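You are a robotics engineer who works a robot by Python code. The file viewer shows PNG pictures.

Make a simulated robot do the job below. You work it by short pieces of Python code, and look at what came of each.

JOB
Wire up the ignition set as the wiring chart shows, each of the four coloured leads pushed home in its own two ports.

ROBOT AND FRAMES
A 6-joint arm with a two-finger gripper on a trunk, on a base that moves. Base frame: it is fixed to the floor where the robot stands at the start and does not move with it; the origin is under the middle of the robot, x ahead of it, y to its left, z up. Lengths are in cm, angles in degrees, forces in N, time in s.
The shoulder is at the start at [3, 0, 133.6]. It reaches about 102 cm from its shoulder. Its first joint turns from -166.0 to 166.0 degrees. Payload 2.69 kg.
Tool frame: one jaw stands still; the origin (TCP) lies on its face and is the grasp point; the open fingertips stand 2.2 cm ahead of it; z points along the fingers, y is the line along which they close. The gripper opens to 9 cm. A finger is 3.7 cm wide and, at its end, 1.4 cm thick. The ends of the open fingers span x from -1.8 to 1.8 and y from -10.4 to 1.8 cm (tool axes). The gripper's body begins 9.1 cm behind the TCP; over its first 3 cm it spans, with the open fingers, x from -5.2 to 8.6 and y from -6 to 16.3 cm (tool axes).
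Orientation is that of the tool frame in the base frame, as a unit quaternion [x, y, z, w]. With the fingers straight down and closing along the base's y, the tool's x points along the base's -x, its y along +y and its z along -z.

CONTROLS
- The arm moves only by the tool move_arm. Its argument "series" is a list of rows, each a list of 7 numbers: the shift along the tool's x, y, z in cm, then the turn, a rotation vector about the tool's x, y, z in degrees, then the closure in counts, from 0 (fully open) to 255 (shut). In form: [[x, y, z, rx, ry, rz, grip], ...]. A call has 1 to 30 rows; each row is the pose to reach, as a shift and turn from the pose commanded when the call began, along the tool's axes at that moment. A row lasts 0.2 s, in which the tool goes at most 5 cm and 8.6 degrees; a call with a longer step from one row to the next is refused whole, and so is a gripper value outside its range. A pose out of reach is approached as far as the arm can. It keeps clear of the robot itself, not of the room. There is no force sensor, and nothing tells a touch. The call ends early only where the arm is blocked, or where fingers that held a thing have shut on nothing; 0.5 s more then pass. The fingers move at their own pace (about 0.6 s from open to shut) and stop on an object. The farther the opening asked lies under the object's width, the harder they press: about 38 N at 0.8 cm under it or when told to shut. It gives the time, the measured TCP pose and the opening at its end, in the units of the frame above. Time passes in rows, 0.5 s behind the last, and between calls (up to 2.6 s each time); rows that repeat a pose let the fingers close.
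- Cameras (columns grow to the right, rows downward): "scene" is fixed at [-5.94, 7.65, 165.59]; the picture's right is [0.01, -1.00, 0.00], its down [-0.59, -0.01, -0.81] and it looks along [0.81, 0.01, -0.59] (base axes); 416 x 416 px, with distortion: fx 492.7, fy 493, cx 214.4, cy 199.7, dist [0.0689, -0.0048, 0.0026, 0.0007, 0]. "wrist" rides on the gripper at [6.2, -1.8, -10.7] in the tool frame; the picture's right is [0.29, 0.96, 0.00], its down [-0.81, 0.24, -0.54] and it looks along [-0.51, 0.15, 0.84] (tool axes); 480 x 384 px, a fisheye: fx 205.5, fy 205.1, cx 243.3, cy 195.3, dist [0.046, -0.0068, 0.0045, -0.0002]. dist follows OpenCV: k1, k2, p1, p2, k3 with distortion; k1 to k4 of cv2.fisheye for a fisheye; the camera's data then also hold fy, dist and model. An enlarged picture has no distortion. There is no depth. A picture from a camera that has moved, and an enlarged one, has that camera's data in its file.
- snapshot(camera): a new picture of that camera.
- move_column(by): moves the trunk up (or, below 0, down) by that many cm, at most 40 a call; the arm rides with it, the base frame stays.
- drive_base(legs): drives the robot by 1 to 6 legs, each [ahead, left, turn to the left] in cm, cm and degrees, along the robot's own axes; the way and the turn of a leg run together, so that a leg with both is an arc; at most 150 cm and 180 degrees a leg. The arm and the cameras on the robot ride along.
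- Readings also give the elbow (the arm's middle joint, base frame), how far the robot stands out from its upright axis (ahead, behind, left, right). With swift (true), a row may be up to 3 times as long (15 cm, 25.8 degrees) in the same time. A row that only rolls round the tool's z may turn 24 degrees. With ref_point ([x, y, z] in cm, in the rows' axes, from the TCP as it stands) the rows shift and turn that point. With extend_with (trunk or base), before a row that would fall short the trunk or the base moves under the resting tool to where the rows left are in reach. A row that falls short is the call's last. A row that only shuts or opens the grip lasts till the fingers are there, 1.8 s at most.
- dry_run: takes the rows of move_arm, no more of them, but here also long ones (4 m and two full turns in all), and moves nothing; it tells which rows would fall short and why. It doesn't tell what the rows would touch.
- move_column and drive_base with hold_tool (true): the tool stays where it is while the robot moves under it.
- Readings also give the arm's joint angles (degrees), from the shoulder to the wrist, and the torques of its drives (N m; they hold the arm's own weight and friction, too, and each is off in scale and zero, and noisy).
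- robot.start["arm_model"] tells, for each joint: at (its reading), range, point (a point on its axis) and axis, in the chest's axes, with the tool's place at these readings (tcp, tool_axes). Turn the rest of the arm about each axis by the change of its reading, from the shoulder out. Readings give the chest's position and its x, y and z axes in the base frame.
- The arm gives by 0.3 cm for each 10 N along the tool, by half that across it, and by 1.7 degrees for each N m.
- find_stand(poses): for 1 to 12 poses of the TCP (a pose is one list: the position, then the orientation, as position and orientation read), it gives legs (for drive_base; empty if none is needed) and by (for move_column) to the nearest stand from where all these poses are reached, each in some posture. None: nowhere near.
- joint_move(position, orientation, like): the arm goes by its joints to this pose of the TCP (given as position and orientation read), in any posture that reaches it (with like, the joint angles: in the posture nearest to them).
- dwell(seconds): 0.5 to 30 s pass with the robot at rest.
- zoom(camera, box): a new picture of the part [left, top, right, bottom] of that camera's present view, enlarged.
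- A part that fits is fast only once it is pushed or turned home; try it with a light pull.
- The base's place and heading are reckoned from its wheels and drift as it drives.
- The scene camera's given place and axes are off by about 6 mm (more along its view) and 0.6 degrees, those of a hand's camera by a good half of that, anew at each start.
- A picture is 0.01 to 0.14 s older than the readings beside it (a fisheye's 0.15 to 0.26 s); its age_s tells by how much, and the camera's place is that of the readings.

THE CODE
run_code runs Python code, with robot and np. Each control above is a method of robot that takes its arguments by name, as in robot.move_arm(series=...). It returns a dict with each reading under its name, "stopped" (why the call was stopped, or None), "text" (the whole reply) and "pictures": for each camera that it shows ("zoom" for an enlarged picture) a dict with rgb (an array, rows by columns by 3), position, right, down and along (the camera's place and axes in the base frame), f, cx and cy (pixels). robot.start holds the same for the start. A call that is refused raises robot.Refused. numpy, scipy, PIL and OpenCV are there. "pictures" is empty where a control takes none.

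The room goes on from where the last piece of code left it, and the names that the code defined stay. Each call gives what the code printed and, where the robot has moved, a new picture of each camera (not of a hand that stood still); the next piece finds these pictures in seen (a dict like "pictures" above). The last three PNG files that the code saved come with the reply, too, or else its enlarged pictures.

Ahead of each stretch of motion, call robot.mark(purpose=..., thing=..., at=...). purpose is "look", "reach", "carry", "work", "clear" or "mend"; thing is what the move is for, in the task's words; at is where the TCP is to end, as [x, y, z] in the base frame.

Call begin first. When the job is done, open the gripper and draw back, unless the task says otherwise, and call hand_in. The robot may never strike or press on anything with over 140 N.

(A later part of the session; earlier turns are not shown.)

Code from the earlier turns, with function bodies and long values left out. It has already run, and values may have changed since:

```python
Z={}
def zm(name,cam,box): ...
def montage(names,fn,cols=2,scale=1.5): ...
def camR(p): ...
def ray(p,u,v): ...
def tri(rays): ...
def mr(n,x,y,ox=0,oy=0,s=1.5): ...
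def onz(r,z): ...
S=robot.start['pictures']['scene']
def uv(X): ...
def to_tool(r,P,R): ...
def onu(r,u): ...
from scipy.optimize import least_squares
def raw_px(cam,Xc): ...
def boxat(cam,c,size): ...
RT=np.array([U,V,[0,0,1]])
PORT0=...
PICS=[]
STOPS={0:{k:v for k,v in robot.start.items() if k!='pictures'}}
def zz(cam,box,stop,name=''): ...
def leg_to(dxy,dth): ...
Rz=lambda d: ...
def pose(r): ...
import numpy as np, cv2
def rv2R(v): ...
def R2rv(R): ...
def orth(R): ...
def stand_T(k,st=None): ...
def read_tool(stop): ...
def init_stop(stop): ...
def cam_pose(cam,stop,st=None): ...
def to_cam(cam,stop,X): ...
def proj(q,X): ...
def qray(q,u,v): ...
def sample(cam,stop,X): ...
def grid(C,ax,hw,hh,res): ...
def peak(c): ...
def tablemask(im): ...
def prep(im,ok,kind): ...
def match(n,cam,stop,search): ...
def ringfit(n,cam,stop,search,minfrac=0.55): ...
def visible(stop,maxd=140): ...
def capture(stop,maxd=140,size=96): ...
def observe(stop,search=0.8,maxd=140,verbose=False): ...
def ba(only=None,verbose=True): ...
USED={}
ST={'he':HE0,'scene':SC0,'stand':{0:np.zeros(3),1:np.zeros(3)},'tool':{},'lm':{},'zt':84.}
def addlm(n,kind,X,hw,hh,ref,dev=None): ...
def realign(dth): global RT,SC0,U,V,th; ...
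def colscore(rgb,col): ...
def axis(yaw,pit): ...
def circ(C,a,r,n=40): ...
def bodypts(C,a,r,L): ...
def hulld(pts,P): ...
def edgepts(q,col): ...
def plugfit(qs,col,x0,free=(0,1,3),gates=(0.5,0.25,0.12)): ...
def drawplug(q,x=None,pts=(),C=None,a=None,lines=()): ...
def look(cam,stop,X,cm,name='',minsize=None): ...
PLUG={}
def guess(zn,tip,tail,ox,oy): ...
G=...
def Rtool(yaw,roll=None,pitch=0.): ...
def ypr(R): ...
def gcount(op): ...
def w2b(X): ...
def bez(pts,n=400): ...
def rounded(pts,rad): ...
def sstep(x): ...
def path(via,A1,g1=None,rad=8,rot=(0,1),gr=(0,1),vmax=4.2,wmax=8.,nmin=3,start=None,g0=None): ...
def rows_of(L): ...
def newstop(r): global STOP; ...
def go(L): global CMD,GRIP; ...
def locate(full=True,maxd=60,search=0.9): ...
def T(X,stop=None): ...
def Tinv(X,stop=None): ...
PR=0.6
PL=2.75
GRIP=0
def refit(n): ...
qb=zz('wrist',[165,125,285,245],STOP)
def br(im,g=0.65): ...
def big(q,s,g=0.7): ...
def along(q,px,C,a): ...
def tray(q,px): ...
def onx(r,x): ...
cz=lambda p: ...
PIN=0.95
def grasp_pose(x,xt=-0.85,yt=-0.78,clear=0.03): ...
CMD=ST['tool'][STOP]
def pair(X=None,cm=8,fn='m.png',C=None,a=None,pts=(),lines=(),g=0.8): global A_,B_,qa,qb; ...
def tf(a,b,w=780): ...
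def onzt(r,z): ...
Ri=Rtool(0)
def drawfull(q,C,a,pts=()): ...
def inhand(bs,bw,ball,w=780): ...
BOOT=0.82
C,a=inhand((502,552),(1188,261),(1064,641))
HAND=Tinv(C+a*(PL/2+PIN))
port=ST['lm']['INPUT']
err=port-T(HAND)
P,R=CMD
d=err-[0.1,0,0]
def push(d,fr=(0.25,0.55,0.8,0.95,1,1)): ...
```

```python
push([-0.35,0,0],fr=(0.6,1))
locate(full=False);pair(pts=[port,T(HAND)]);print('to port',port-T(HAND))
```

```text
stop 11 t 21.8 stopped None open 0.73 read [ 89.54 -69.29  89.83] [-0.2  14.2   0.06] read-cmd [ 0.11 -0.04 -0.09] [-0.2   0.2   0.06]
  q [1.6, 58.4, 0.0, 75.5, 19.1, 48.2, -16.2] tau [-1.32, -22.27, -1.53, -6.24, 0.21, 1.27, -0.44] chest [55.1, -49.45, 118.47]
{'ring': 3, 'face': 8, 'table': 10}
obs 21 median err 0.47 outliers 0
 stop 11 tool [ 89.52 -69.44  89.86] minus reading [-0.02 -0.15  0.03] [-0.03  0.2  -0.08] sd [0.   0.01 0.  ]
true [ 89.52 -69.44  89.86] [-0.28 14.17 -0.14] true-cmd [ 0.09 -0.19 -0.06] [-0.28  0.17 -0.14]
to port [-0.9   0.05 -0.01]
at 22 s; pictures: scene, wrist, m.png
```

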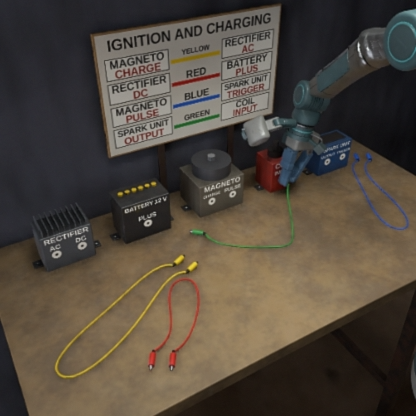

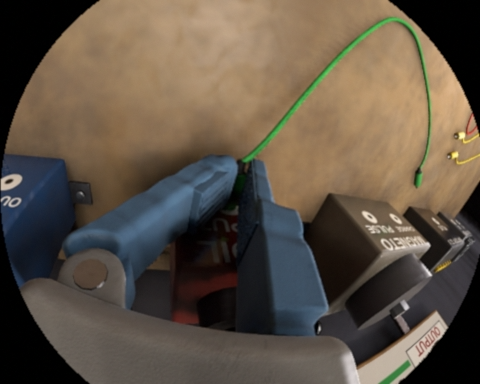

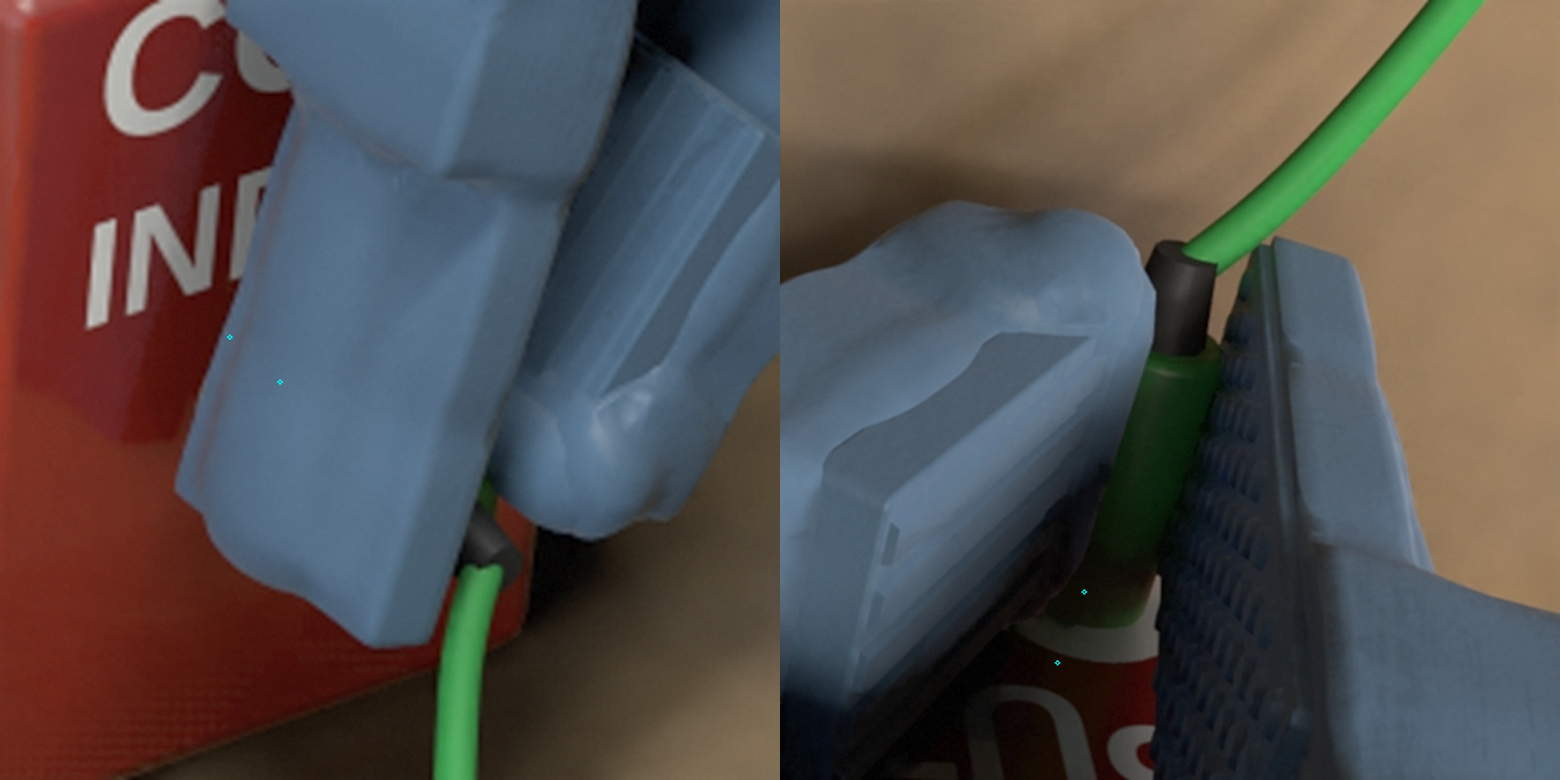

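```python
USED['INPUT']=9
def findplug(n,spx,yaw,wrist=True):
    col=G[n][0];o,R=ST['scene'];d=R@(camR(S).T@ray(S,*spx)[1]);X=onz((o,d),ST['zt']+.66)
    qs=[look('scene',STOP,X,9,minsize=24)]+([look('wrist',STOP,X,9,minsize=28)] if wrist else [])
    x=plugfit(qs,col,np.r_[X,yaw,0,PR,PL],free=(0,1,3),gates=(1.0,0.6,0.3,0.12));PLUG[n]=x
    montage([drawfull(big(q,1.3),x[:3],axis(x[3],0)) for q in qs],'m.png',scale=1);return x
x=findplug('gL',(197.5,232),35)
```

```text
green fit [ 86.39 -38.85  84.46  45.44   0.     0.6    2.75] n [353, 234] med mm [0.1, 0.33]
at 22 s; pictures: m.png
```

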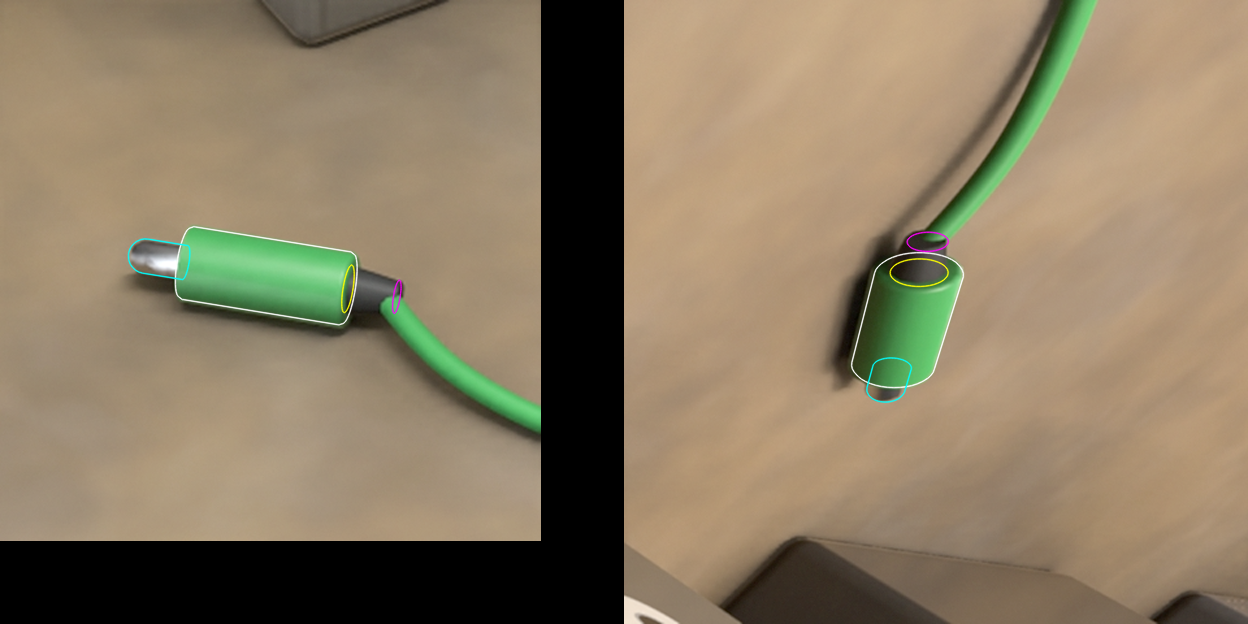

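```python
def onzt(r,z): o,d=r;return o+d*(z-o[2])/d[2]
Wn=robot.snapshot(camera='wrist')['pictures']['wrist']
def rawt(px):
    d=ST['he'][1]@(camR(Wn).T@ray(Wn,*px)[1]);return ST['he'][0],d
for px in [(25,283),(50,284),(130,312),(238,331),(330,336),(352,352)]: print('palm',onzt(rawt(px),-9.1),onx(rawt(px),2.5))
for px in [(205,156),(160,180),(110,210),(66,240),(60,275)]: print('mov outer',onx(rawt(px),1.4))
for px in [(298,211),(315,265),(327,308)]: print('fix outer',onx(rawt(px),1.45))
def boxl(x0,x1,y0,y1,z0,z1):
    c=lambda z:[[x0,y0,z],[x1,y0,z],[x1,y1,z],[x0,y1,z],[x0,y0,z]]
    return [c(z0),c(z1)]+[[a,b] for a,b in zip(c(z0),c(z1))]
q3=[q for q in PICS if q['stop']==3 and q['cam']=='scene'][0];qn=look('scene',STOP,T([0,3,-7]),32)
ims=[]
for q in(q3,qn):
    ims.append(drawplug(big(q,2.2),lines=[T(l,q['stop']) for l in boxl(-2.7,2.7,-6,3,-9.1,-12)+boxl(-4.5,0,10.5,16.3,-9.1,-15)]))
montage(ims,'m.png',scale=1)
sc=lambda zn,p,ox,oy:qray(dict(Z[zn],cam='scene',stop=0),(p[0]-ox)/1.5,(p[1]-oy)/1.5)
uf=ST['lm']['CHARGE'][0]
for n,r_ in [('mag TL',sc('mag0',(218,978),0,624)),('mag TR',sc('mag0',(560,868),0,624)),('bat TL',sc('bat0',(795,310),624,0)),('bat TR',sc('bat0',(1162,191),624,0)),('coil TL',sc('coil0',(916,928),624,624)),('coil TR',sc('coil0',(1098,870),624,624)),('su TL',sc('blu0',(108,874),0,624)),('su TR',sc('blu0',(375,788),0,624)),('rect TL',sc('rect0',(708,950),624,624)),('rect TR',sc('rect0',(1122,817),624,624))]: print(n,onx(r_,uf))
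print('mag back',onz(sc('mag0',(54,822),0,624),93.75),'fly base front',onz(sc('mag0',(305,927),0,624),93.75),'fly base L,R',onz(sc('mag0',(154,845),0,624),93.75),onz(sc('mag0',(459,845),0,624),93.75))
```

```text
palm [ 0.76 -6.6  -9.1 ] [ 2.5  -5.11 -9.6 ]
palm [ 1.74 -5.13 -9.1 ] [ 2.5  -4.59 -9.36]
palm [ 1.98 -2.99 -9.1 ] [ 2.5  -2.86 -9.29]
palm [ 2.17 -0.78 -9.1 ] [ 2.5  -0.87 -9.23]
palm [ 2.03  1.57 -9.1 ] [ 2.5   1.18 -9.28]
palm [ 0.14  3.94 -9.1 ] [ 2.5   1.69 -9.71]
mov outer [ 1.4  -2.81  0.55]
mov outer [ 1.4  -4.23 -3.17]
mov outer [ 1.4  -5.19 -5.78]
mov outer [ 1.4  -5.8  -7.55]
mov outer [ 1.4  -5.26 -8.64]
fix outer [ 1.45  2.27 -2.93]
fix outer [ 1.45  2.22 -6.21]
fix outer [ 1.45  2.2  -7.96]
mag TL [ 91.87 -42.74  93.96]
mag TR [ 91.87 -56.31  93.9 ]
bat TL [ 91.87 -21.42  95.41]
bat TR [ 91.87 -33.94  95.45]
coil TL [ 91.87 -65.94  93.8 ]
coil TR [ 91.87 -73.1   93.75]
su TL [ 91.87 -83.56  93.83]
su TR [ 91.87 -95.3   93.79]
rect TL [91.87 -1.91 94.04]
rect TR [ 91.87 -13.44  93.98]
mag back [103.62 -42.67  93.75] fly base front [ 93.33 -46.93  93.75] fly base L,R [100.5  -44.99  93.75] [ 95.09 -54.21  93.75]
at 22 s; pictures: m.png
```

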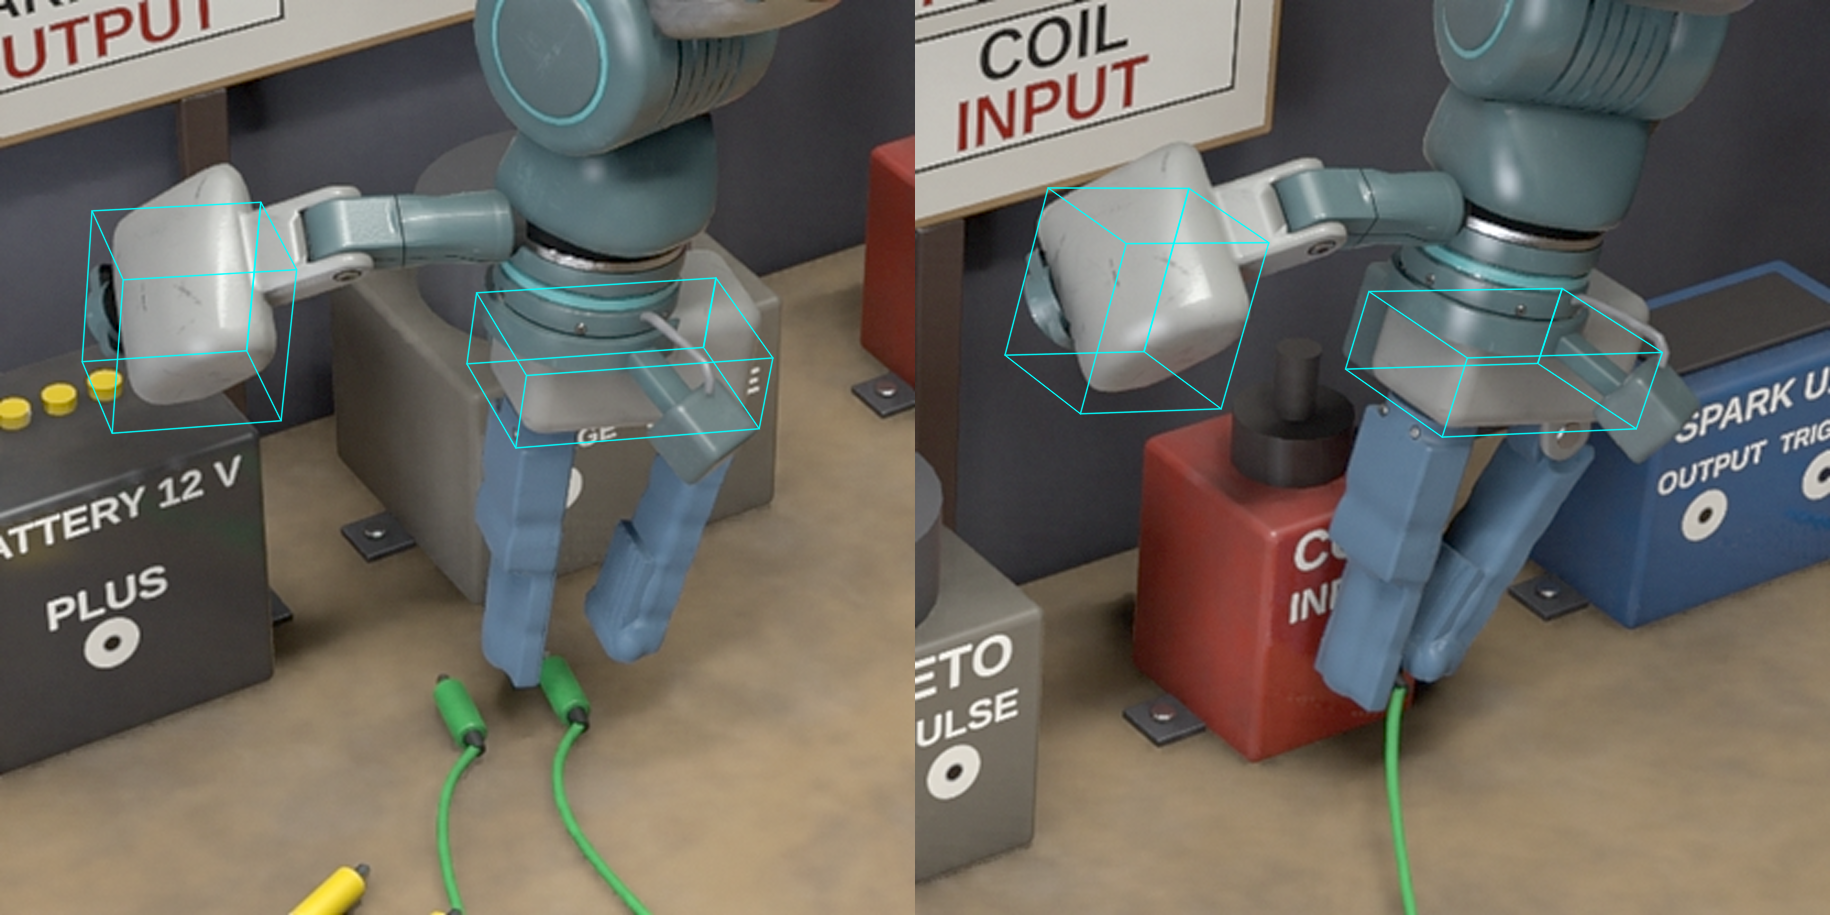

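```python
qm=look('scene',STOP,T([-2,-4.5,-10]),12)
q3b=big(q3,2.2);qnb=big(qn,2.2)
for a_,b_ in [((703,250),(1598-915,272)),((760,318),(1648-915,315))]:
    r1,r2=tray(q3b,a_),tray(qnb,b_);print(tri([r1,r2]),[onx(r1,x_) for x_ in(-2.5,-4,-5.2)])
c3=big(q3,7);c3=dict(c3,rgb=c3['rgb'][700:1600,1750:2650].copy(),cx=c3['cx']-1750,cy=c3['cy']-700)
montage([drawplug(q,lines=[T(l,q['stop']) for l in boxl(-2.5,2.5,-6,2.7,-9.1,-12)]) for q in(c3,big(qm,2.16))],'m.png',scale=1)
```

```text
(array([ -0.01,  -4.24, -14.28]), array([0.46, 0.46])) [array([ -2.5 ,  -5.23, -13.29]), array([ -4.  ,  -5.96, -12.38]), array([ -5.2 ,  -6.55, -11.64])]
(array([  1.75,  -5.76, -12.99]), array([0.03, 0.03])) [array([ -2.5 ,  -7.95, -10.3 ]), array([-4.  , -8.72, -9.34]), array([-5.2 , -9.35, -8.57])]
at 22 s; pictures: m.png
```

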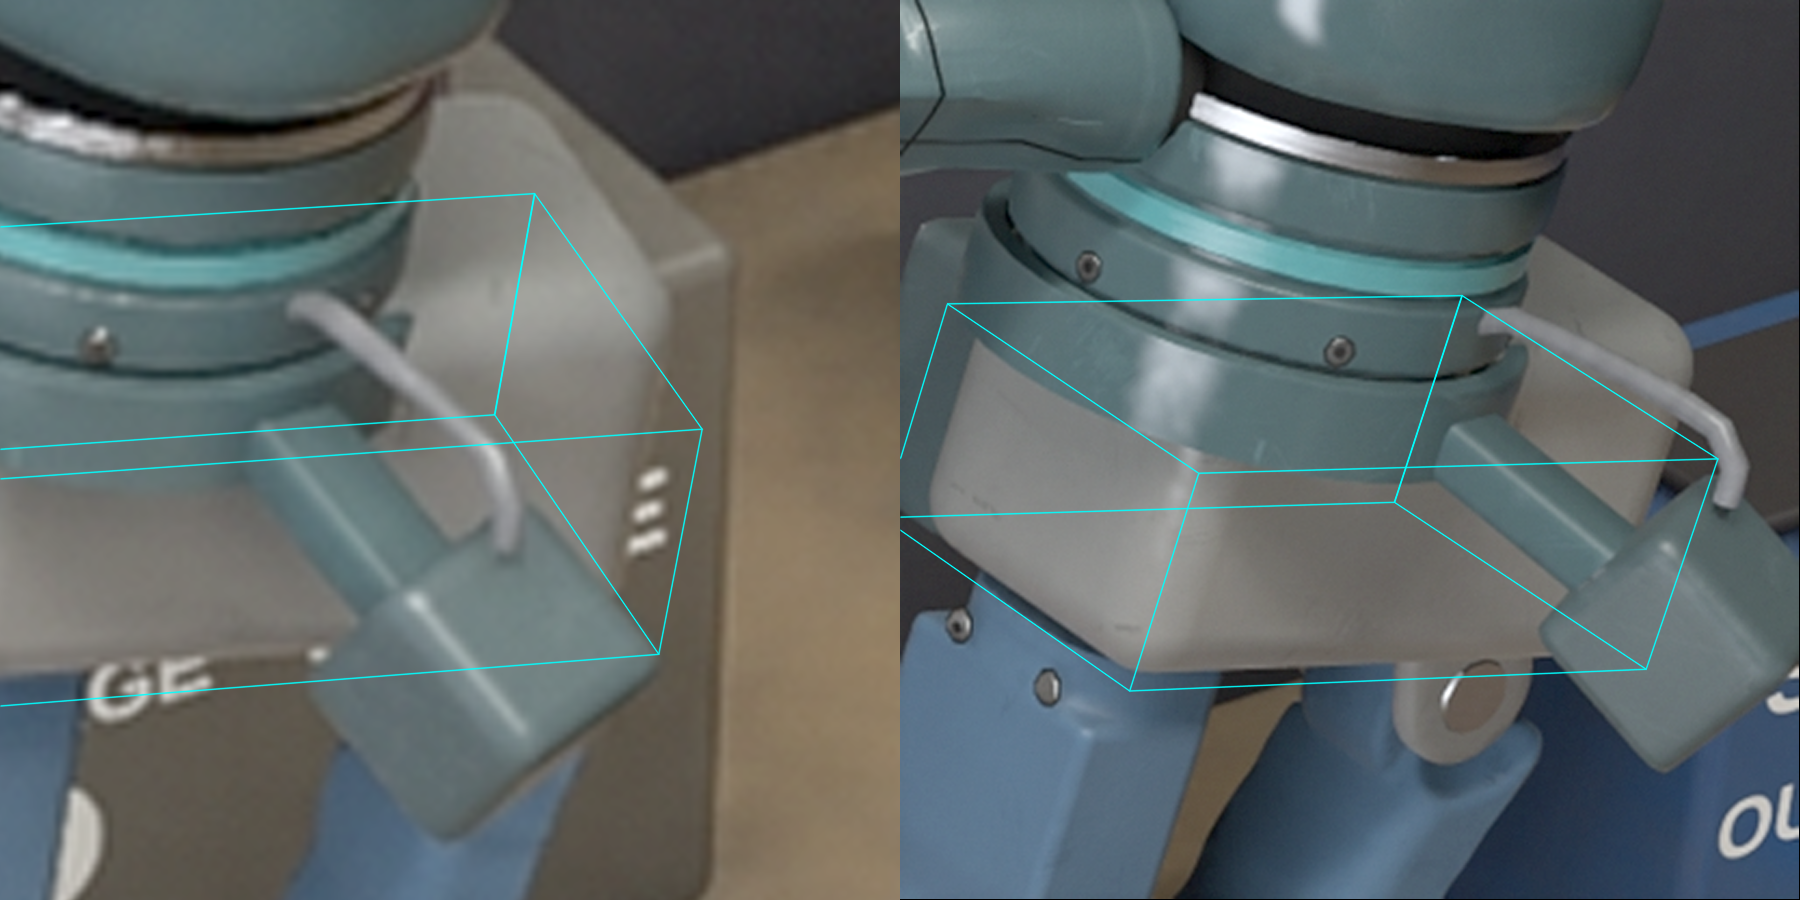

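```python
def bp(x0,x1,y0,y1,z0,z1,h=0.35):
    ax=[np.linspace(a,b,max(2,int(abs(b-a)/h)+1)) for a,b in((x0,x1),(y0,y1),(z0,z1))];g=np.stack(np.meshgrid(*ax,indexing='ij'),-1);m=np.ones(g.shape[:3],bool);m[1:-1,1:-1,1:-1]=False;return g[m]
BODY=np.vstack([bp(-2.5,2.5,-6,2.7,-9.1,-13.6),bp(-4.5,-2.5,-2.7,2.7,-9.1,-13),bp(4.8,8.6,-3.4,-0.4,-9.7,-13),bp(-5.2,0,10.5,16.3,-9.1,-16,.7),bp(-4,4,-4,4,-13.6,-27,1),bp(-1.55,1.55,0,2.3,-2.7,-9.1),bp(-1.55,1.55,0,1.5,-2.7,2.3)])
MOV=np.vstack([np.array([[x_,y,z] for x_ in np.linspace(-w,w,9)]) for (y0,z0,y1,z1,w) in[(-2.9,1.3,-4.3,-3.2,1.7),(-4.3,-3.2,-5.9,-7.5,1.6),(-5.9,-7.5,-5.3,-9,1.9)] for y,z in zip(np.linspace(y0,y1,12),np.linspace(z0,z1,12))])
def hand_pts(op):
    a_=(op-0.75)/9.6;h=np.array([0,-4.3,-8.5]);return np.vstack([BODY,(MOV-h)@rv2R([a_,0,0]).T+h])
DEVB=dict(mag=(91.87,103.7,-56.3,-42.7,93.95),bat=(91.87,100,-33.95,-21.4,95.45),caps=(94.8,96.8,-33,-22.3,96.4),coil=(91.87,99.2,-73.1,-65.9,93.85),su=(91.87,99,-95.3,-83.5,94.2),rect=(91.87,100,-13.5,-1.9,94),fins=(92.4,99.5,-13,-2.4,96),chart=(104.3,110,-76,-22,135))
CYL=dict(fly=(97.8,-49.55,5.35,97.5),nut=(97.8,-49.55,1,98.8),ct=(95.5,-69.5,2.2,96.2),tw=(95.5,-69.5,0.9,98.9))
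def clearance(P,R,op):
    X=hand_pts(op)@R.T+P;best=(99,'',None)
    for n,b in list(DEVB.items())+list(CYL.items()):
        if len(b)==5: d=np.c_[np.maximum(b[0]-X[:,0],X[:,0]-b[1]),np.maximum(b[2]-X[:,1],X[:,1]-b[3]),X[:,2]-b[4]]
        else: d=np.c_[np.hypot(X[:,0]-b[0],X[:,1]-b[1])-b[2],X[:,2]-b[3]]
        s=np.linalg.norm(np.maximum(d,0),axis=1)+np.minimum(d.max(1),0);k=s.argmin()
        if s[k]<best[0]: best=(round(float(s[k]),2),n,hand_pts(op)[k])
    return best
def pathclear(L): return [clearance(P,R,max(.75,9*(1-g/255)))[:2] for P,R,g in L]
def grasp_pose(x,xt=-0.85,yt=-0.78,clear=0.08,roll=None,dyaw=0):
    R=Rtool(x[3]+dyaw,roll);tip=np.array([0,0.1,2.29]);h=0.66-clear
    zc=tip[2]+(h-R[2,1]*(yt-tip[1]))/R[2,2];c=np.array([xt,yt,zc]);return np.r_[x[:2],ST['zt']+.66]-R@c,R,c
for roll in(14,11,9,7):
    for dy in(0,-8,-15):
        Pg,Rg,c=grasp_pose(x,roll=roll,dyaw=dy,yt=-0.78+dy*0.02);print(roll,dy,c,clearance(Pg,Rg,1.7-dy*0.04))
for n in('bL','bR','yL','yR'): print(n,clearance(*grasp_pose(PLUG[n])[:2],1.7))
for n in PORT0: print(n,clearance(ST['lm'][n]-Ri@HAND+[PIN,0,0],Ri,0.8))
```

```text
14 0 [-0.85 -0.78  1.47] (-0.49, 'mag', array([-2.14, -6.  , -9.1 ]))
14 -8 [-0.85 -0.94  1.43] (-0.37, 'mag', array([-2.5, -6. , -9.1]))
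14 -15 [-0.85 -1.08  1.4 ] (0.3, 'mag', array([-2.5 , -6.  , -9.47]))
11 0 [-0.85 -0.78  1.53] (-0.15, 'mag', array([-1.9 , -5.99, -7.66]))
11 -8 [-0.85 -0.94  1.5 ] (-0.05, 'mag', array([-2.5, -6. , -9.1]))
11 -15 [-0.85 -1.08  1.47] (0.59, 'mag', array([-2.5, -6. , -9.1]))
9 0 [-0.85 -0.78  1.56] (0.05, 'mag', array([-1.9 , -5.99, -7.66]))
9 -8 [-0.85 -0.94  1.54] (0.26, 'mag', array([-2.5, -6. , -9.1]))
9 -15 [-0.85 -1.08  1.52] (0.79, 'mag', array([-2.5, -6. , -9.1]))
7 0 [-0.85 -0.78  1.6 ] (0.31, 'mag', array([-1.9 , -5.99, -7.66]))
7 -8 [-0.85 -0.94  1.58] (0.59, 'mag', array([-2.5, -6. , -9.1]))
7 -15 [-0.85 -1.08  1.56] (1.05, 'mag', array([-2.5, -6. , -9.1]))
bL (2.59, 'su', array([1.55, 1.5 , 2.3 ]))
bR (3.55, 'su', array([ 0.  , 11.22, -9.1 ]))
yL (2.6, 'caps', array([-5.2, 16.3, -9.1]))
yR (3.73, 'bat', array([-5.2, 16.3, -9.1]))
AC (0.54, 'rect', array([-1.7 , -2.95,  1.31]))
DC (0.54, 'rect', array([-1.7 , -2.95,  1.31]))
PLUS (0.55, 'bat', array([-1.7 , -2.95,  1.31]))
CHARGE (0.51, 'fly', array([-4.5, -2.7, -9.1]))
PULSE (0.6, 'mag', array([-1.7 , -2.95,  1.31]))
INPUT (0.6, 'tw', array([-4.5 ,  1.98, -9.1 ]))
OUTPUT (0.67, 'su', array([-1.7 , -2.95,  1.31]))
TRIGGER (0.62, 'su', array([-1.7 , -2.95,  1.31]))
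at 22 s; pictures: none, as the robot has not moved
```

```python
def rebase(dp,da=(0,0,0)):
    global CMD
    CMD=(CMD[0]+np.array(dp),Rtool(*(ypr(CMD[1])+np.array(da))))
rebase([-0.13,-0.12,-0.04],[-0.15,0.05,-0.06])
def release(name,op=1.9):
    P,R=CMD;g=gcount(op);P1=P+[0.08,0.05,0]
    L=[(P1,R,g)];L+=path([P1+[-0.2,0.1,1.6],P1+[-2.0,0.3,2.6]],ypr(R),start=(P1,R),g0=g,rad=1.5,vmax=1.6)
    robot.mark(purpose='clear',thing=name,at=w2b(L[-1][0]));return [(P1,R,g)]+L
Pg,Rg,c=grasp_pose(x,roll=8.5,dyaw=-5,yt=-0.78);print(clearance(Pg,Rg,1.7))
Ph=Pg+[-0.2,0,2.0]
Lr=release('green plug in COIL INPUT')
L=path([[83,-62,92.5],[83.5,-41,92.],Ph],ypr(Rg),start=Lr[-1][:2],g0=Lr[-1][2],rad=6,rot=(0.05,0.9));print(pathclear(Lr+L))
assert min(c[0] for c in pathclear(L))>0.5
go(Lr)
q=look('scene',STOP,port-[1.5,0,0],7,minsize=20);q2=look('wrist',STOP,port-[1.5,0,0],8)
ims=[drawfull(big(k,1.3),port-[PL/2,0,0],axis(0,0)) for k in(q,q2)]
robot.mark(purpose='reach',thing='green lead, second plug',at=w2b(Pg))
go(L);locate()
qw=look('wrist',STOP,x[:3],8);x=plugfit([qw],'green',x,gates=(0.4,0.2,0.1));print(Tinv(x[:3]))
q=look('scene',STOP,port-[1.5,0,0],7,minsize=20);q2=look('wrist',STOP,port-[1.5,0,0],8,minsize=24)
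montage([ims[0],drawfull(big(qw,1.3),x[:3],axis(x[3],0))]+[drawfull(big(k,1.3),port-[PL/2,0,0],axis(0,0)) for k in(q,q2)],'m.png',scale=1)
```

```text
(0.29, 'mag', array([-2.5, -6. , -9.1]))
[(0.77, 'tw'), (0.77, 'tw'), (0.88, 'coil'), (1.41, 'coil'), (2.36, 'coil'), (2.8, 'coil'), (3.26, 'coil'), (4.35, 'coil'), (5.37, 'coil'), (5.96, 'coil'), (6.33, 'mag'), (4.83, 'mag'), (4.33, 'mag'), (3.34, 'fly'), (2.7, 'mag'), (1.55, 'mag'), (1.08, 'mag')]
stop 12 t 23.8 stopped None open 1.93 read [ 87.44 -69.02  92.44] [-0.25 14.15  0.04] read-cmd [ 0.06 -0.01 -0.04] [-0.1  0.1  0.1]
  q [1.4, 53.4, 0.0, 81.6, 19.4, 47.1, -16.5] tau [-0.36, -22.84, -2.25, -7.64, -0.02, 0.2, -0.34] chest [55.07, -49.46, 118.47]
stop 13 t 27.2 stopped None open 1.93 read [ 85.08 -39.    88.13] [40.68  8.72  0.06] read-cmd [-0.12 -0.01 -0.  ] [0.24 0.22 0.06]
  q [-26.3, 65.4, 0.0, 62.2, 10.2, 55.0, -22.3] tau [-0.44, -25.86, -1.02, -8.13, 0.07, 0.22, -0.43] chest [54.89, -49.32, 118.42]
{'ring': 2, 'face': 1, 'table': 7}
obs 542 median err 0.37 outliers 0
 stop 10 tool [ 89.56 -69.38  89.87] minus reading [-0.03 -0.07 -0.01] [0.   0.02 0.  ] sd [0.02 0.02 0.02]
 stop 11 tool [ 89.55 -69.37  89.86] minus reading [ 0.01 -0.08  0.02] [-0.02  0.19 -0.07] sd [0.02 0.02 0.02]
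 stop 12 tool [ 87.44 -69.02  92.44] minus reading [0. 0. 0.] [0. 0. 0.] sd [0.07 0.07 0.07]
 stop 13 tool [ 85.26 -39.11  88.11] minus reading [ 0.18 -0.12 -0.02] [ 0.02 -0.03 -0.03] sd [0.03 0.03 0.02]
 he [  6.26  -1.9  -10.67] [ 0.12  0.03 -0.07] sd [0. 0. 0.] zt 83.79 stand {0: array([-0.12, -1.73,  0.66]), 1: array([0., 0., 0.])}
true [ 85.26 -39.11  88.11] [40.64  8.72  0.09] true-cmd [ 0.06 -0.13 -0.02] [0.2  0.22 0.09]
green fit [ 86.34 -38.8   84.46  45.59   0.     0.6    2.75] n [248] med mm [0.04]
[-1.02 -1.02  3.54]
at 27 s; pictures: scene, wrist, m.png
```

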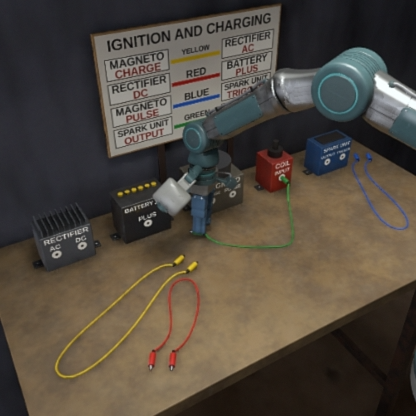

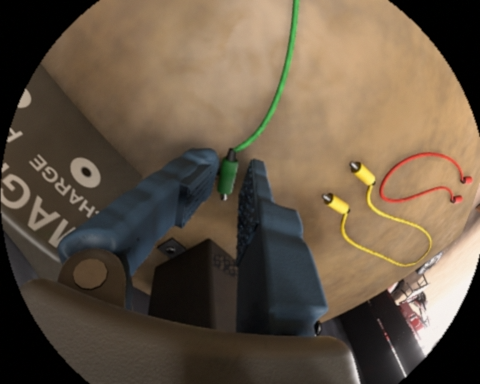

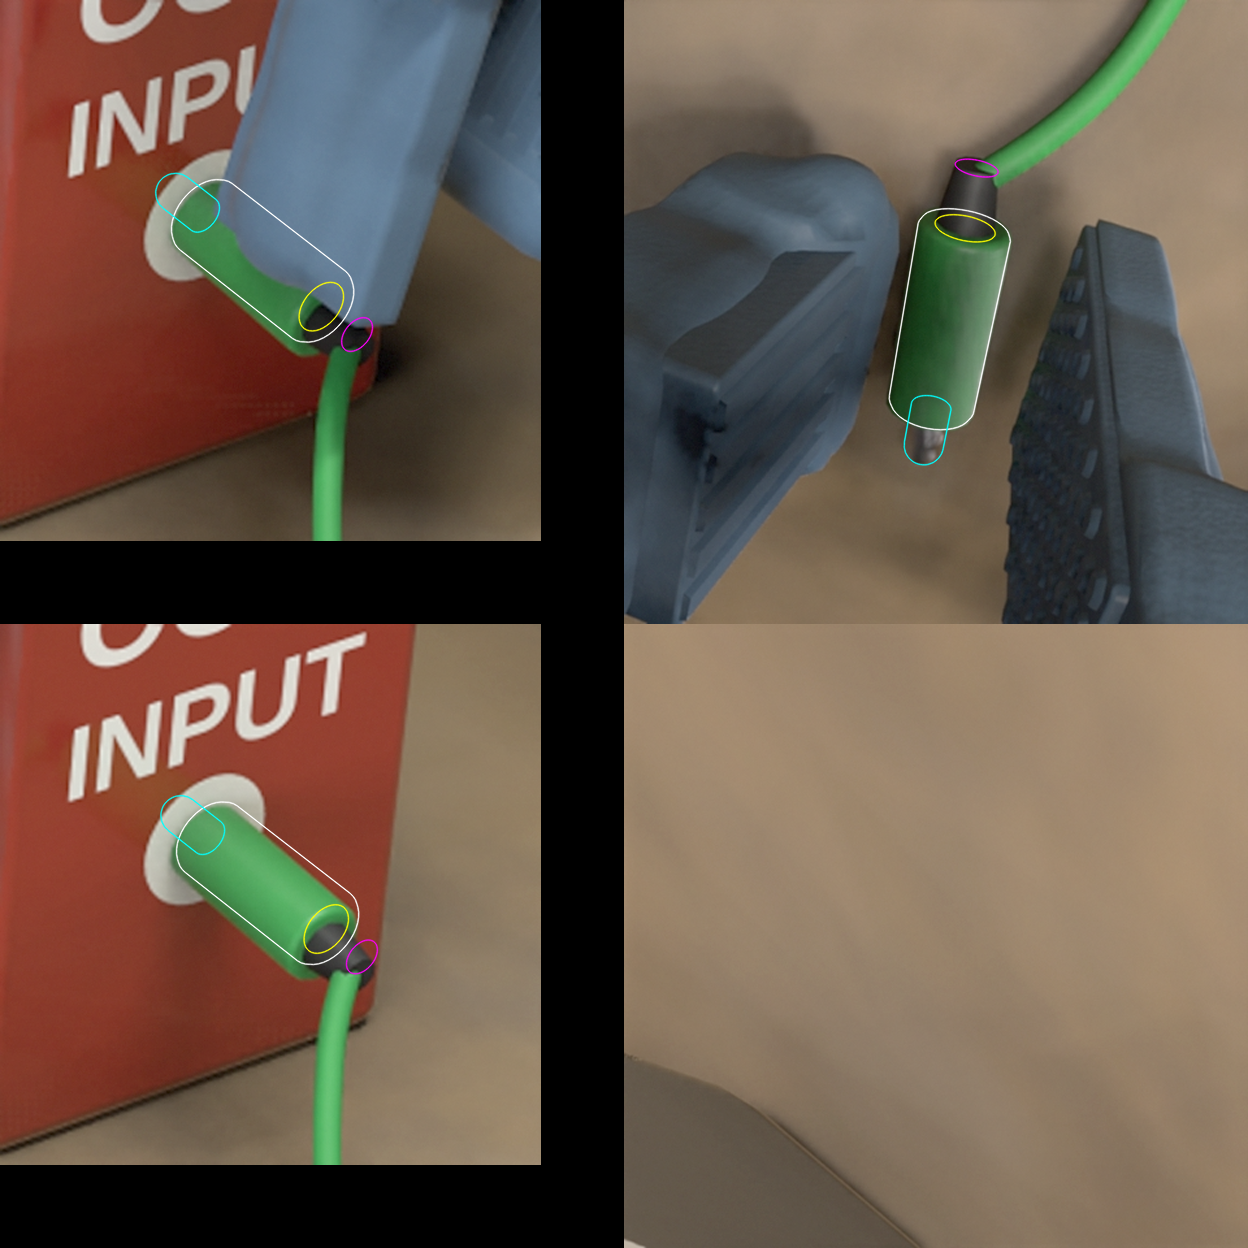

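```python
def seated(name,col,qs):
    p=ST['lm'][name];E=[edgepts(q,col) for q in qs];sc=[to_cam(q['cam'],q['stop'],p)[2]/q['f'] for q in qs];y=np.zeros(3)
    def mk(y): a=axis(y[1],y[2]);return p+[0.3,0,0]-a*(0.3+y[0]+PL/2),a
    def res(y,E): B=bodypts(*mk(y),PR,PL);return [hulld(e,proj(q,B))*s for q,e,s in zip(qs,E,sc)]
    for g in(0.5,0.25,0.1):
        E2=[e[np.abs(d)<g] for e,d in zip(E,res(y,E))];y=least_squares(lambda y:np.concatenate(res(y,E2)),y,loss='cauchy',f_scale=g/5,x_scale=[1,30,30]).x
    print(name,col,'gap, yaw, pitch',y);return mk(y)
seated('INPUT','green',[q])
def descend(x,name,op=1.65,extra=0.1,**kw):
    Pg,Rg,c=grasp_pose(x,**kw);P,R=ST['tool'][STOP];off=(CMD[0]-P)*0.6;off[2]=0;A=ypr(Rg)+0.6*(ypr(CMD[1])-ypr(R));Pc=Pg+off-[0,0,extra]
    print('clear',clearance(Pg,Rg,op));robot.mark(purpose='reach',thing=name,at=w2b(Pg))
    return path([Pc+[0,0,1.0]-0.08*Rg[:,1],Pc],A,gcount(op),rad=0.6,rot=(0,0.6),gr=(0,0.1),vmax=0.9)
go(descend(x,'green lead, second plug',op=1.9,roll=8.5,dyaw=-5,yt=-0.72))
locate(full=False);pair(X=T([0,-3,-4]),cm=16)
xg=plugfit([qb],'green',x,gates=(0.3,0.1));print(Tinv(xg[:3]),'tip height',T([0,0.1,2.29])[2]-ST['zt'])
```

```text
INPUT green gap, yaw, pitch [0.03 0.7  4.  ]
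clear (0.28, 'mag', array([-2.5, -6. , -9.1]))
stop 14 t 28.2 stopped None open 1.93 read [ 85.35 -38.94  86.09] [40.64  8.73  0.09] read-cmd [-0.   -0.03  0.07] [0.17 0.36 0.15]
  q [-26.3, 67.7, 0.0, 60.8, 10.3, 54.1, -22.4] tau [-0.27, -23.02, -1.51, -6.84, 0.19, -0.17, -0.36] chest [54.88, -49.34, 118.42]
{'ring': 1, 'face': 1, 'table': 3}
obs 5 median err 1.04 outliers 0
 stop 14 tool [ 85.42 -39.11  86.35] minus reading [ 0.07 -0.16  0.26] [-0.02  0.09  0.06] sd [0.02 0.01 0.01]
true [ 85.42 -39.11  86.35] [40.7   8.78  0.01] true-cmd [ 0.07 -0.19  0.34] [0.23 0.41 0.07]
green fit [ 86.34 -38.81  84.46  46.09   0.     0.6    2.75] n [401] med mm [0.13]
[-0.89 -0.66  1.81] tip height 0.31736345881888894
at 28 s; pictures: scene, wrist, m.png
```

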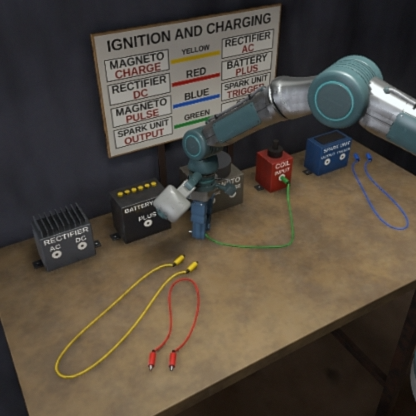

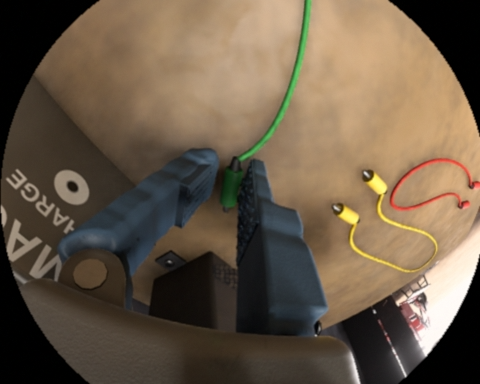

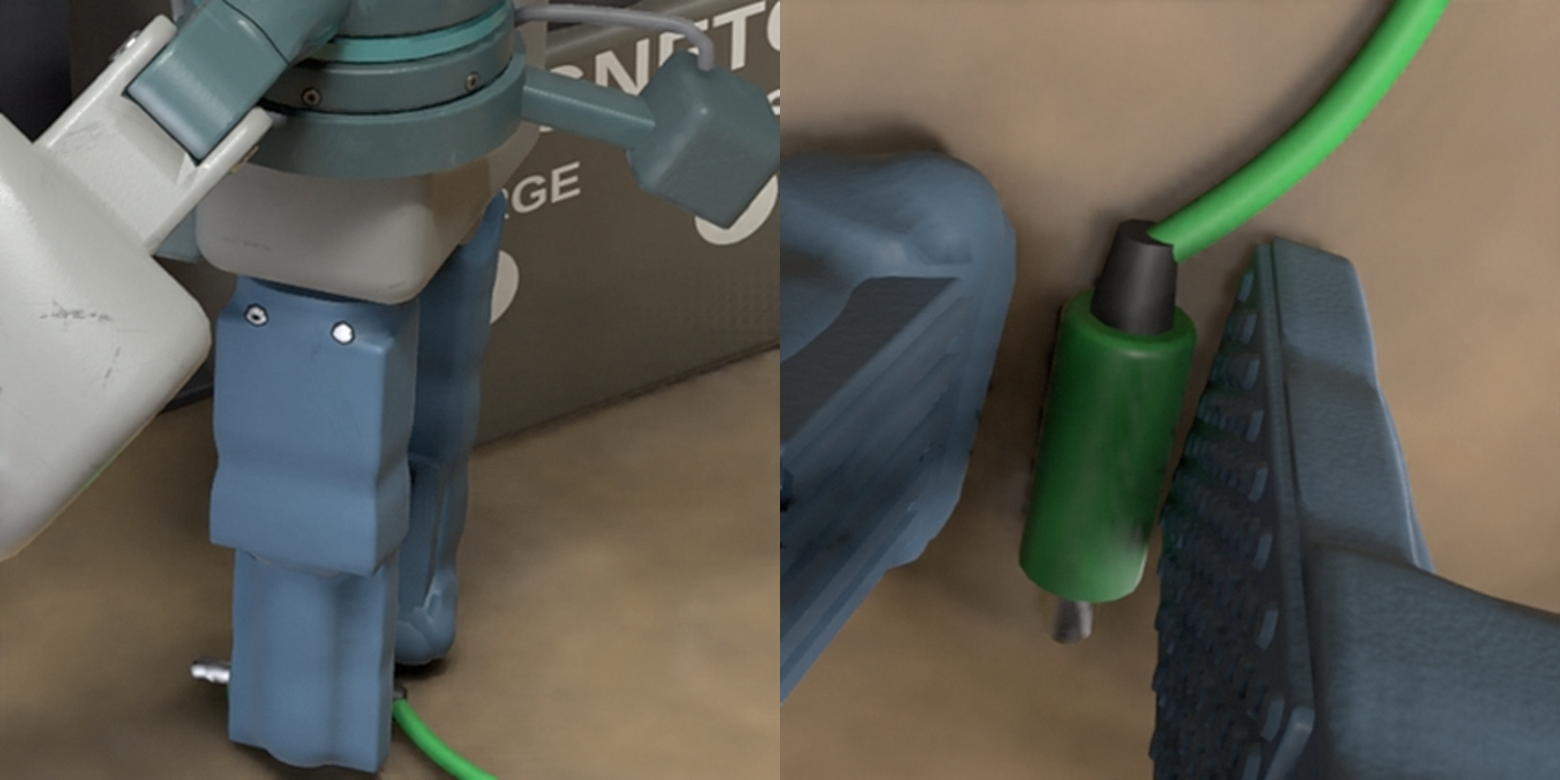

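```python
q=big(look('scene',STOP,T([-0.5,0,1.5]),6,minsize=20),2)
pts=[T([1.39,1.02,2.3]),T([1.41,0.25,2.3]),xg[:3]+axis(xg[3],0)*(PL/2+PIN)]
montage([drawplug(q,pts=pts)],'m.png',cols=1,scale=1);print([proj(q,p) for p in pts],q['f']/to_cam('scene',0,pts[0])[2])
xg2=plugfit([qb],'green',xg,free=(0,1,2,3),gates=(0.2,0.1))
for s in range(3,15): print(s,ST['tool'][s][0]-read_tool(s)[0],RT@STOPS[s]['position']-read_tool(s)[0])
```

```text
[array([583.91, 612.79]), array([617.44, 567.94]), array([129.34, 366.33])] 121.29853317180782
green fit [ 86.42 -38.67  84.23  45.7    0.     0.6    2.75] n [407] med mm [0.09]
3 [-0.03  0.04 -0.06] [-0.04  0.07 -0.01]
4 [0.   0.1  0.06] [-0.02 -0.01  0.01]
5 [-0.01  0.11  0.02] [-0.02 -0.01  0.01]
6 [-0.01  0.09 -0.07] [-0.07  0.1   0.01]
7 [-0.02 -0.01  0.06] [-0.01  0.06  0.02]
8 [-0.18 -0.    0.01] [ 0.03 -0.    0.07]
9 [-0.06 -0.06  0.01] [0.03 0.06 0.04]
10 [-0.03 -0.07 -0.01] [0.06 0.05 0.02]
11 [ 0.01 -0.08  0.02] [0.09 0.04 0.05]
12 [0. 0. 0.] [-0.05  0.01  0.1 ]
13 [ 0.18 -0.12 -0.02] [ 0.03 -0.02 -0.03]
14 [ 0.07 -0.16  0.26] [ 0.07 -0.04  0.03]
at 28 s; pictures: m.png
```

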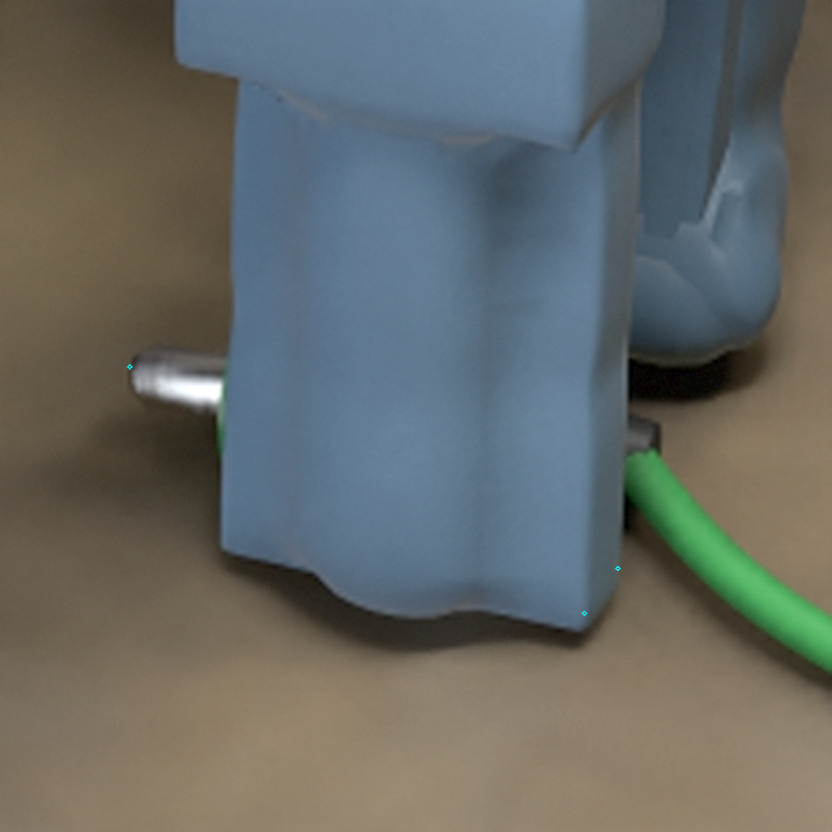

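```python
P,R=CMD;P=P+[0,0,-0.18]
go([(P,R,gcount(1.5)),(P,R,255)])
locate(full=False);pair()
print('tip height',T([0,0.1,2.29])[2]-ST['zt'])
```

```text
stop 15 t 28.9 stopped None open 0.58 read [ 85.35 -38.94  86.09] [40.64  8.81  0.02] read-cmd [-0.   -0.03  0.25] [0.17 0.44 0.07]
  q [-26.3, 68.0, 0.0, 60.3, 10.4, 54.4, -22.5] tau [0.59, -21.3, -1.76, -6.86, -0.46, -0.42, -0.48] chest [54.85, -49.35, 118.43]
{'ring': 1, 'face': 1, 'table': 2}
obs 4 median err 0.91 outliers 0
 stop 15 tool [ 85.43 -39.08  86.16] minus reading [ 0.08 -0.14  0.08] [-0.01 -0.02  0.02] sd [0.02 0.01 0.01]
true [ 85.43 -39.08  86.16] [40.66  8.79  0.02] true-cmd [ 0.08 -0.16  0.32] [0.19 0.42 0.08]
tip height 0.12296200491121567
at 29 s; pictures: scene, wrist, m.png
```

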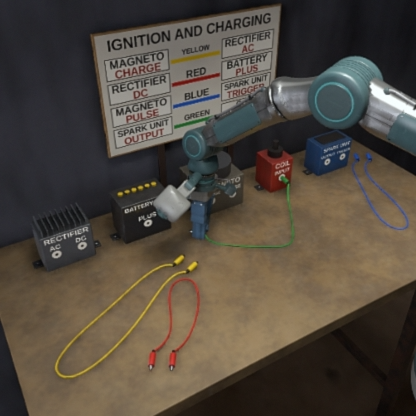

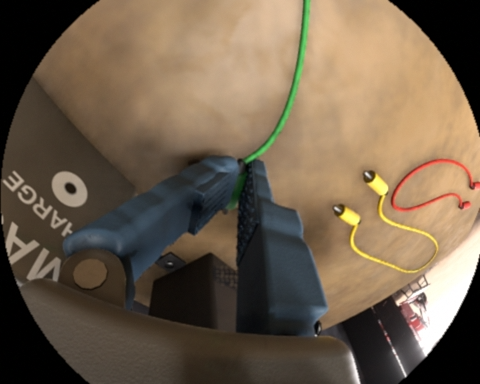

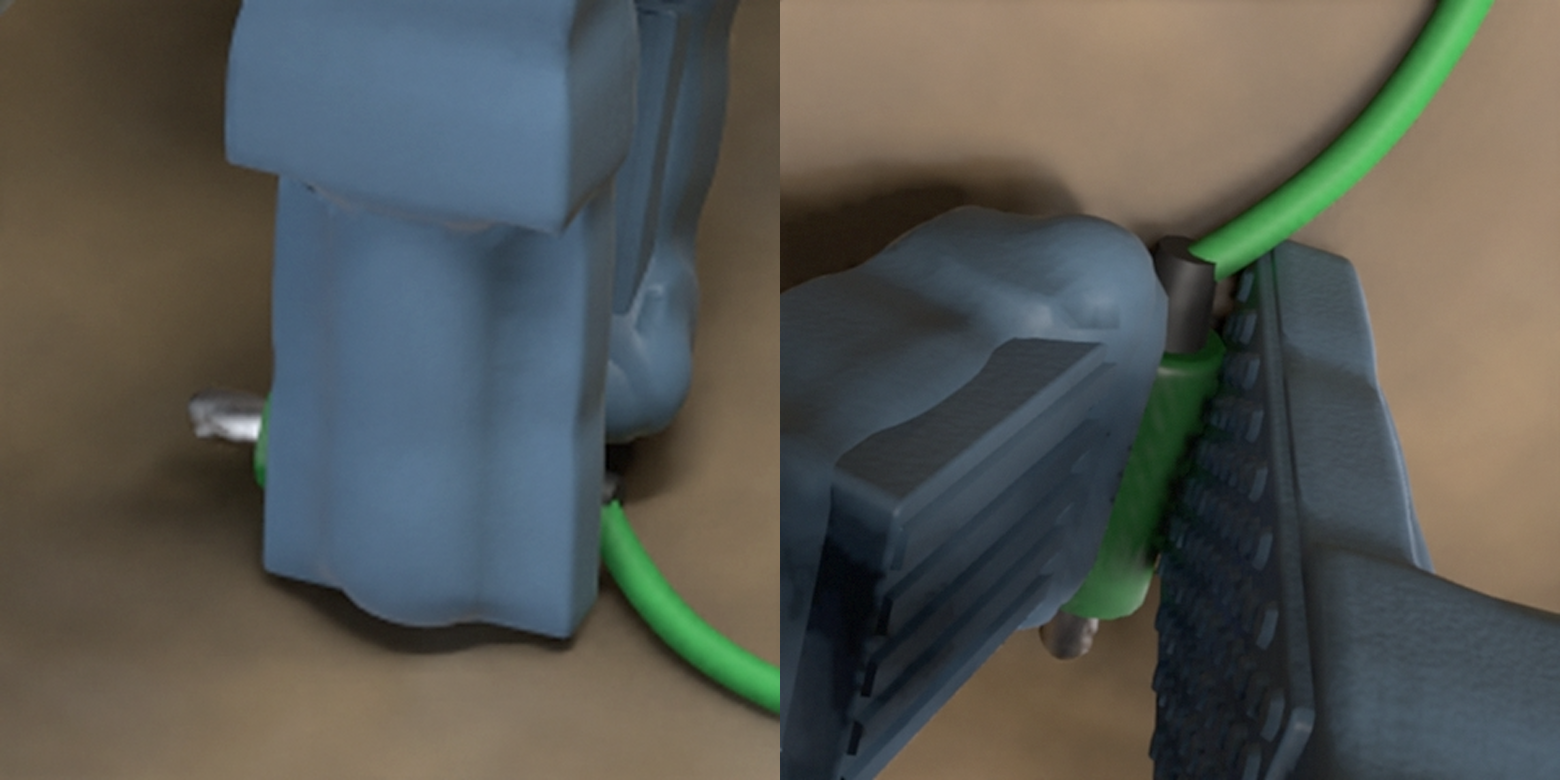

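```python
port=ST['lm']['OUTPUT']
robot.mark(purpose='carry',thing='green lead to SPARK UNIT OUTPUT',at=w2b(port-Ri@HAND))
P,R=CMD
go(path([P+[-0.2,0,1.2],P+[-1.6,-0.5,2.5]],ypr(R)+[-4,0,0],rad=1,vmax=1.3))
locate(full=False);pair()
```

```text
stop 16 t 30.2 stopped None open 0.58 read [ 83.71 -39.5   88.36] [36.58  8.36 -0.04] read-cmd [-0.03 -0.08  0.02] [ 0.12 -0.    0.02]
  q [-26.5, 62.7, 0.0, 67.8, 10.4, 51.5, -18.6] tau [-0.23, -25.13, -1.78, -7.56, 0.03, 0.22, -0.47] chest [54.97, -49.22, 118.45]
{'ring': 2, 'face': 2, 'table': 7}
obs 11 median err 0.62 outliers 0
 stop 16 tool [ 83.82 -39.57  88.3 ] minus reading [ 0.1  -0.07 -0.07] [-0.   -0.08  0.  ] sd [0.01 0.   0.01]
true [ 83.82 -39.57  88.3 ] [36.59  8.31  0.02] true-cmd [ 0.07 -0.15 -0.04] [ 0.12 -0.06  0.08]
at 30 s; pictures: scene, wrist, m.png
```

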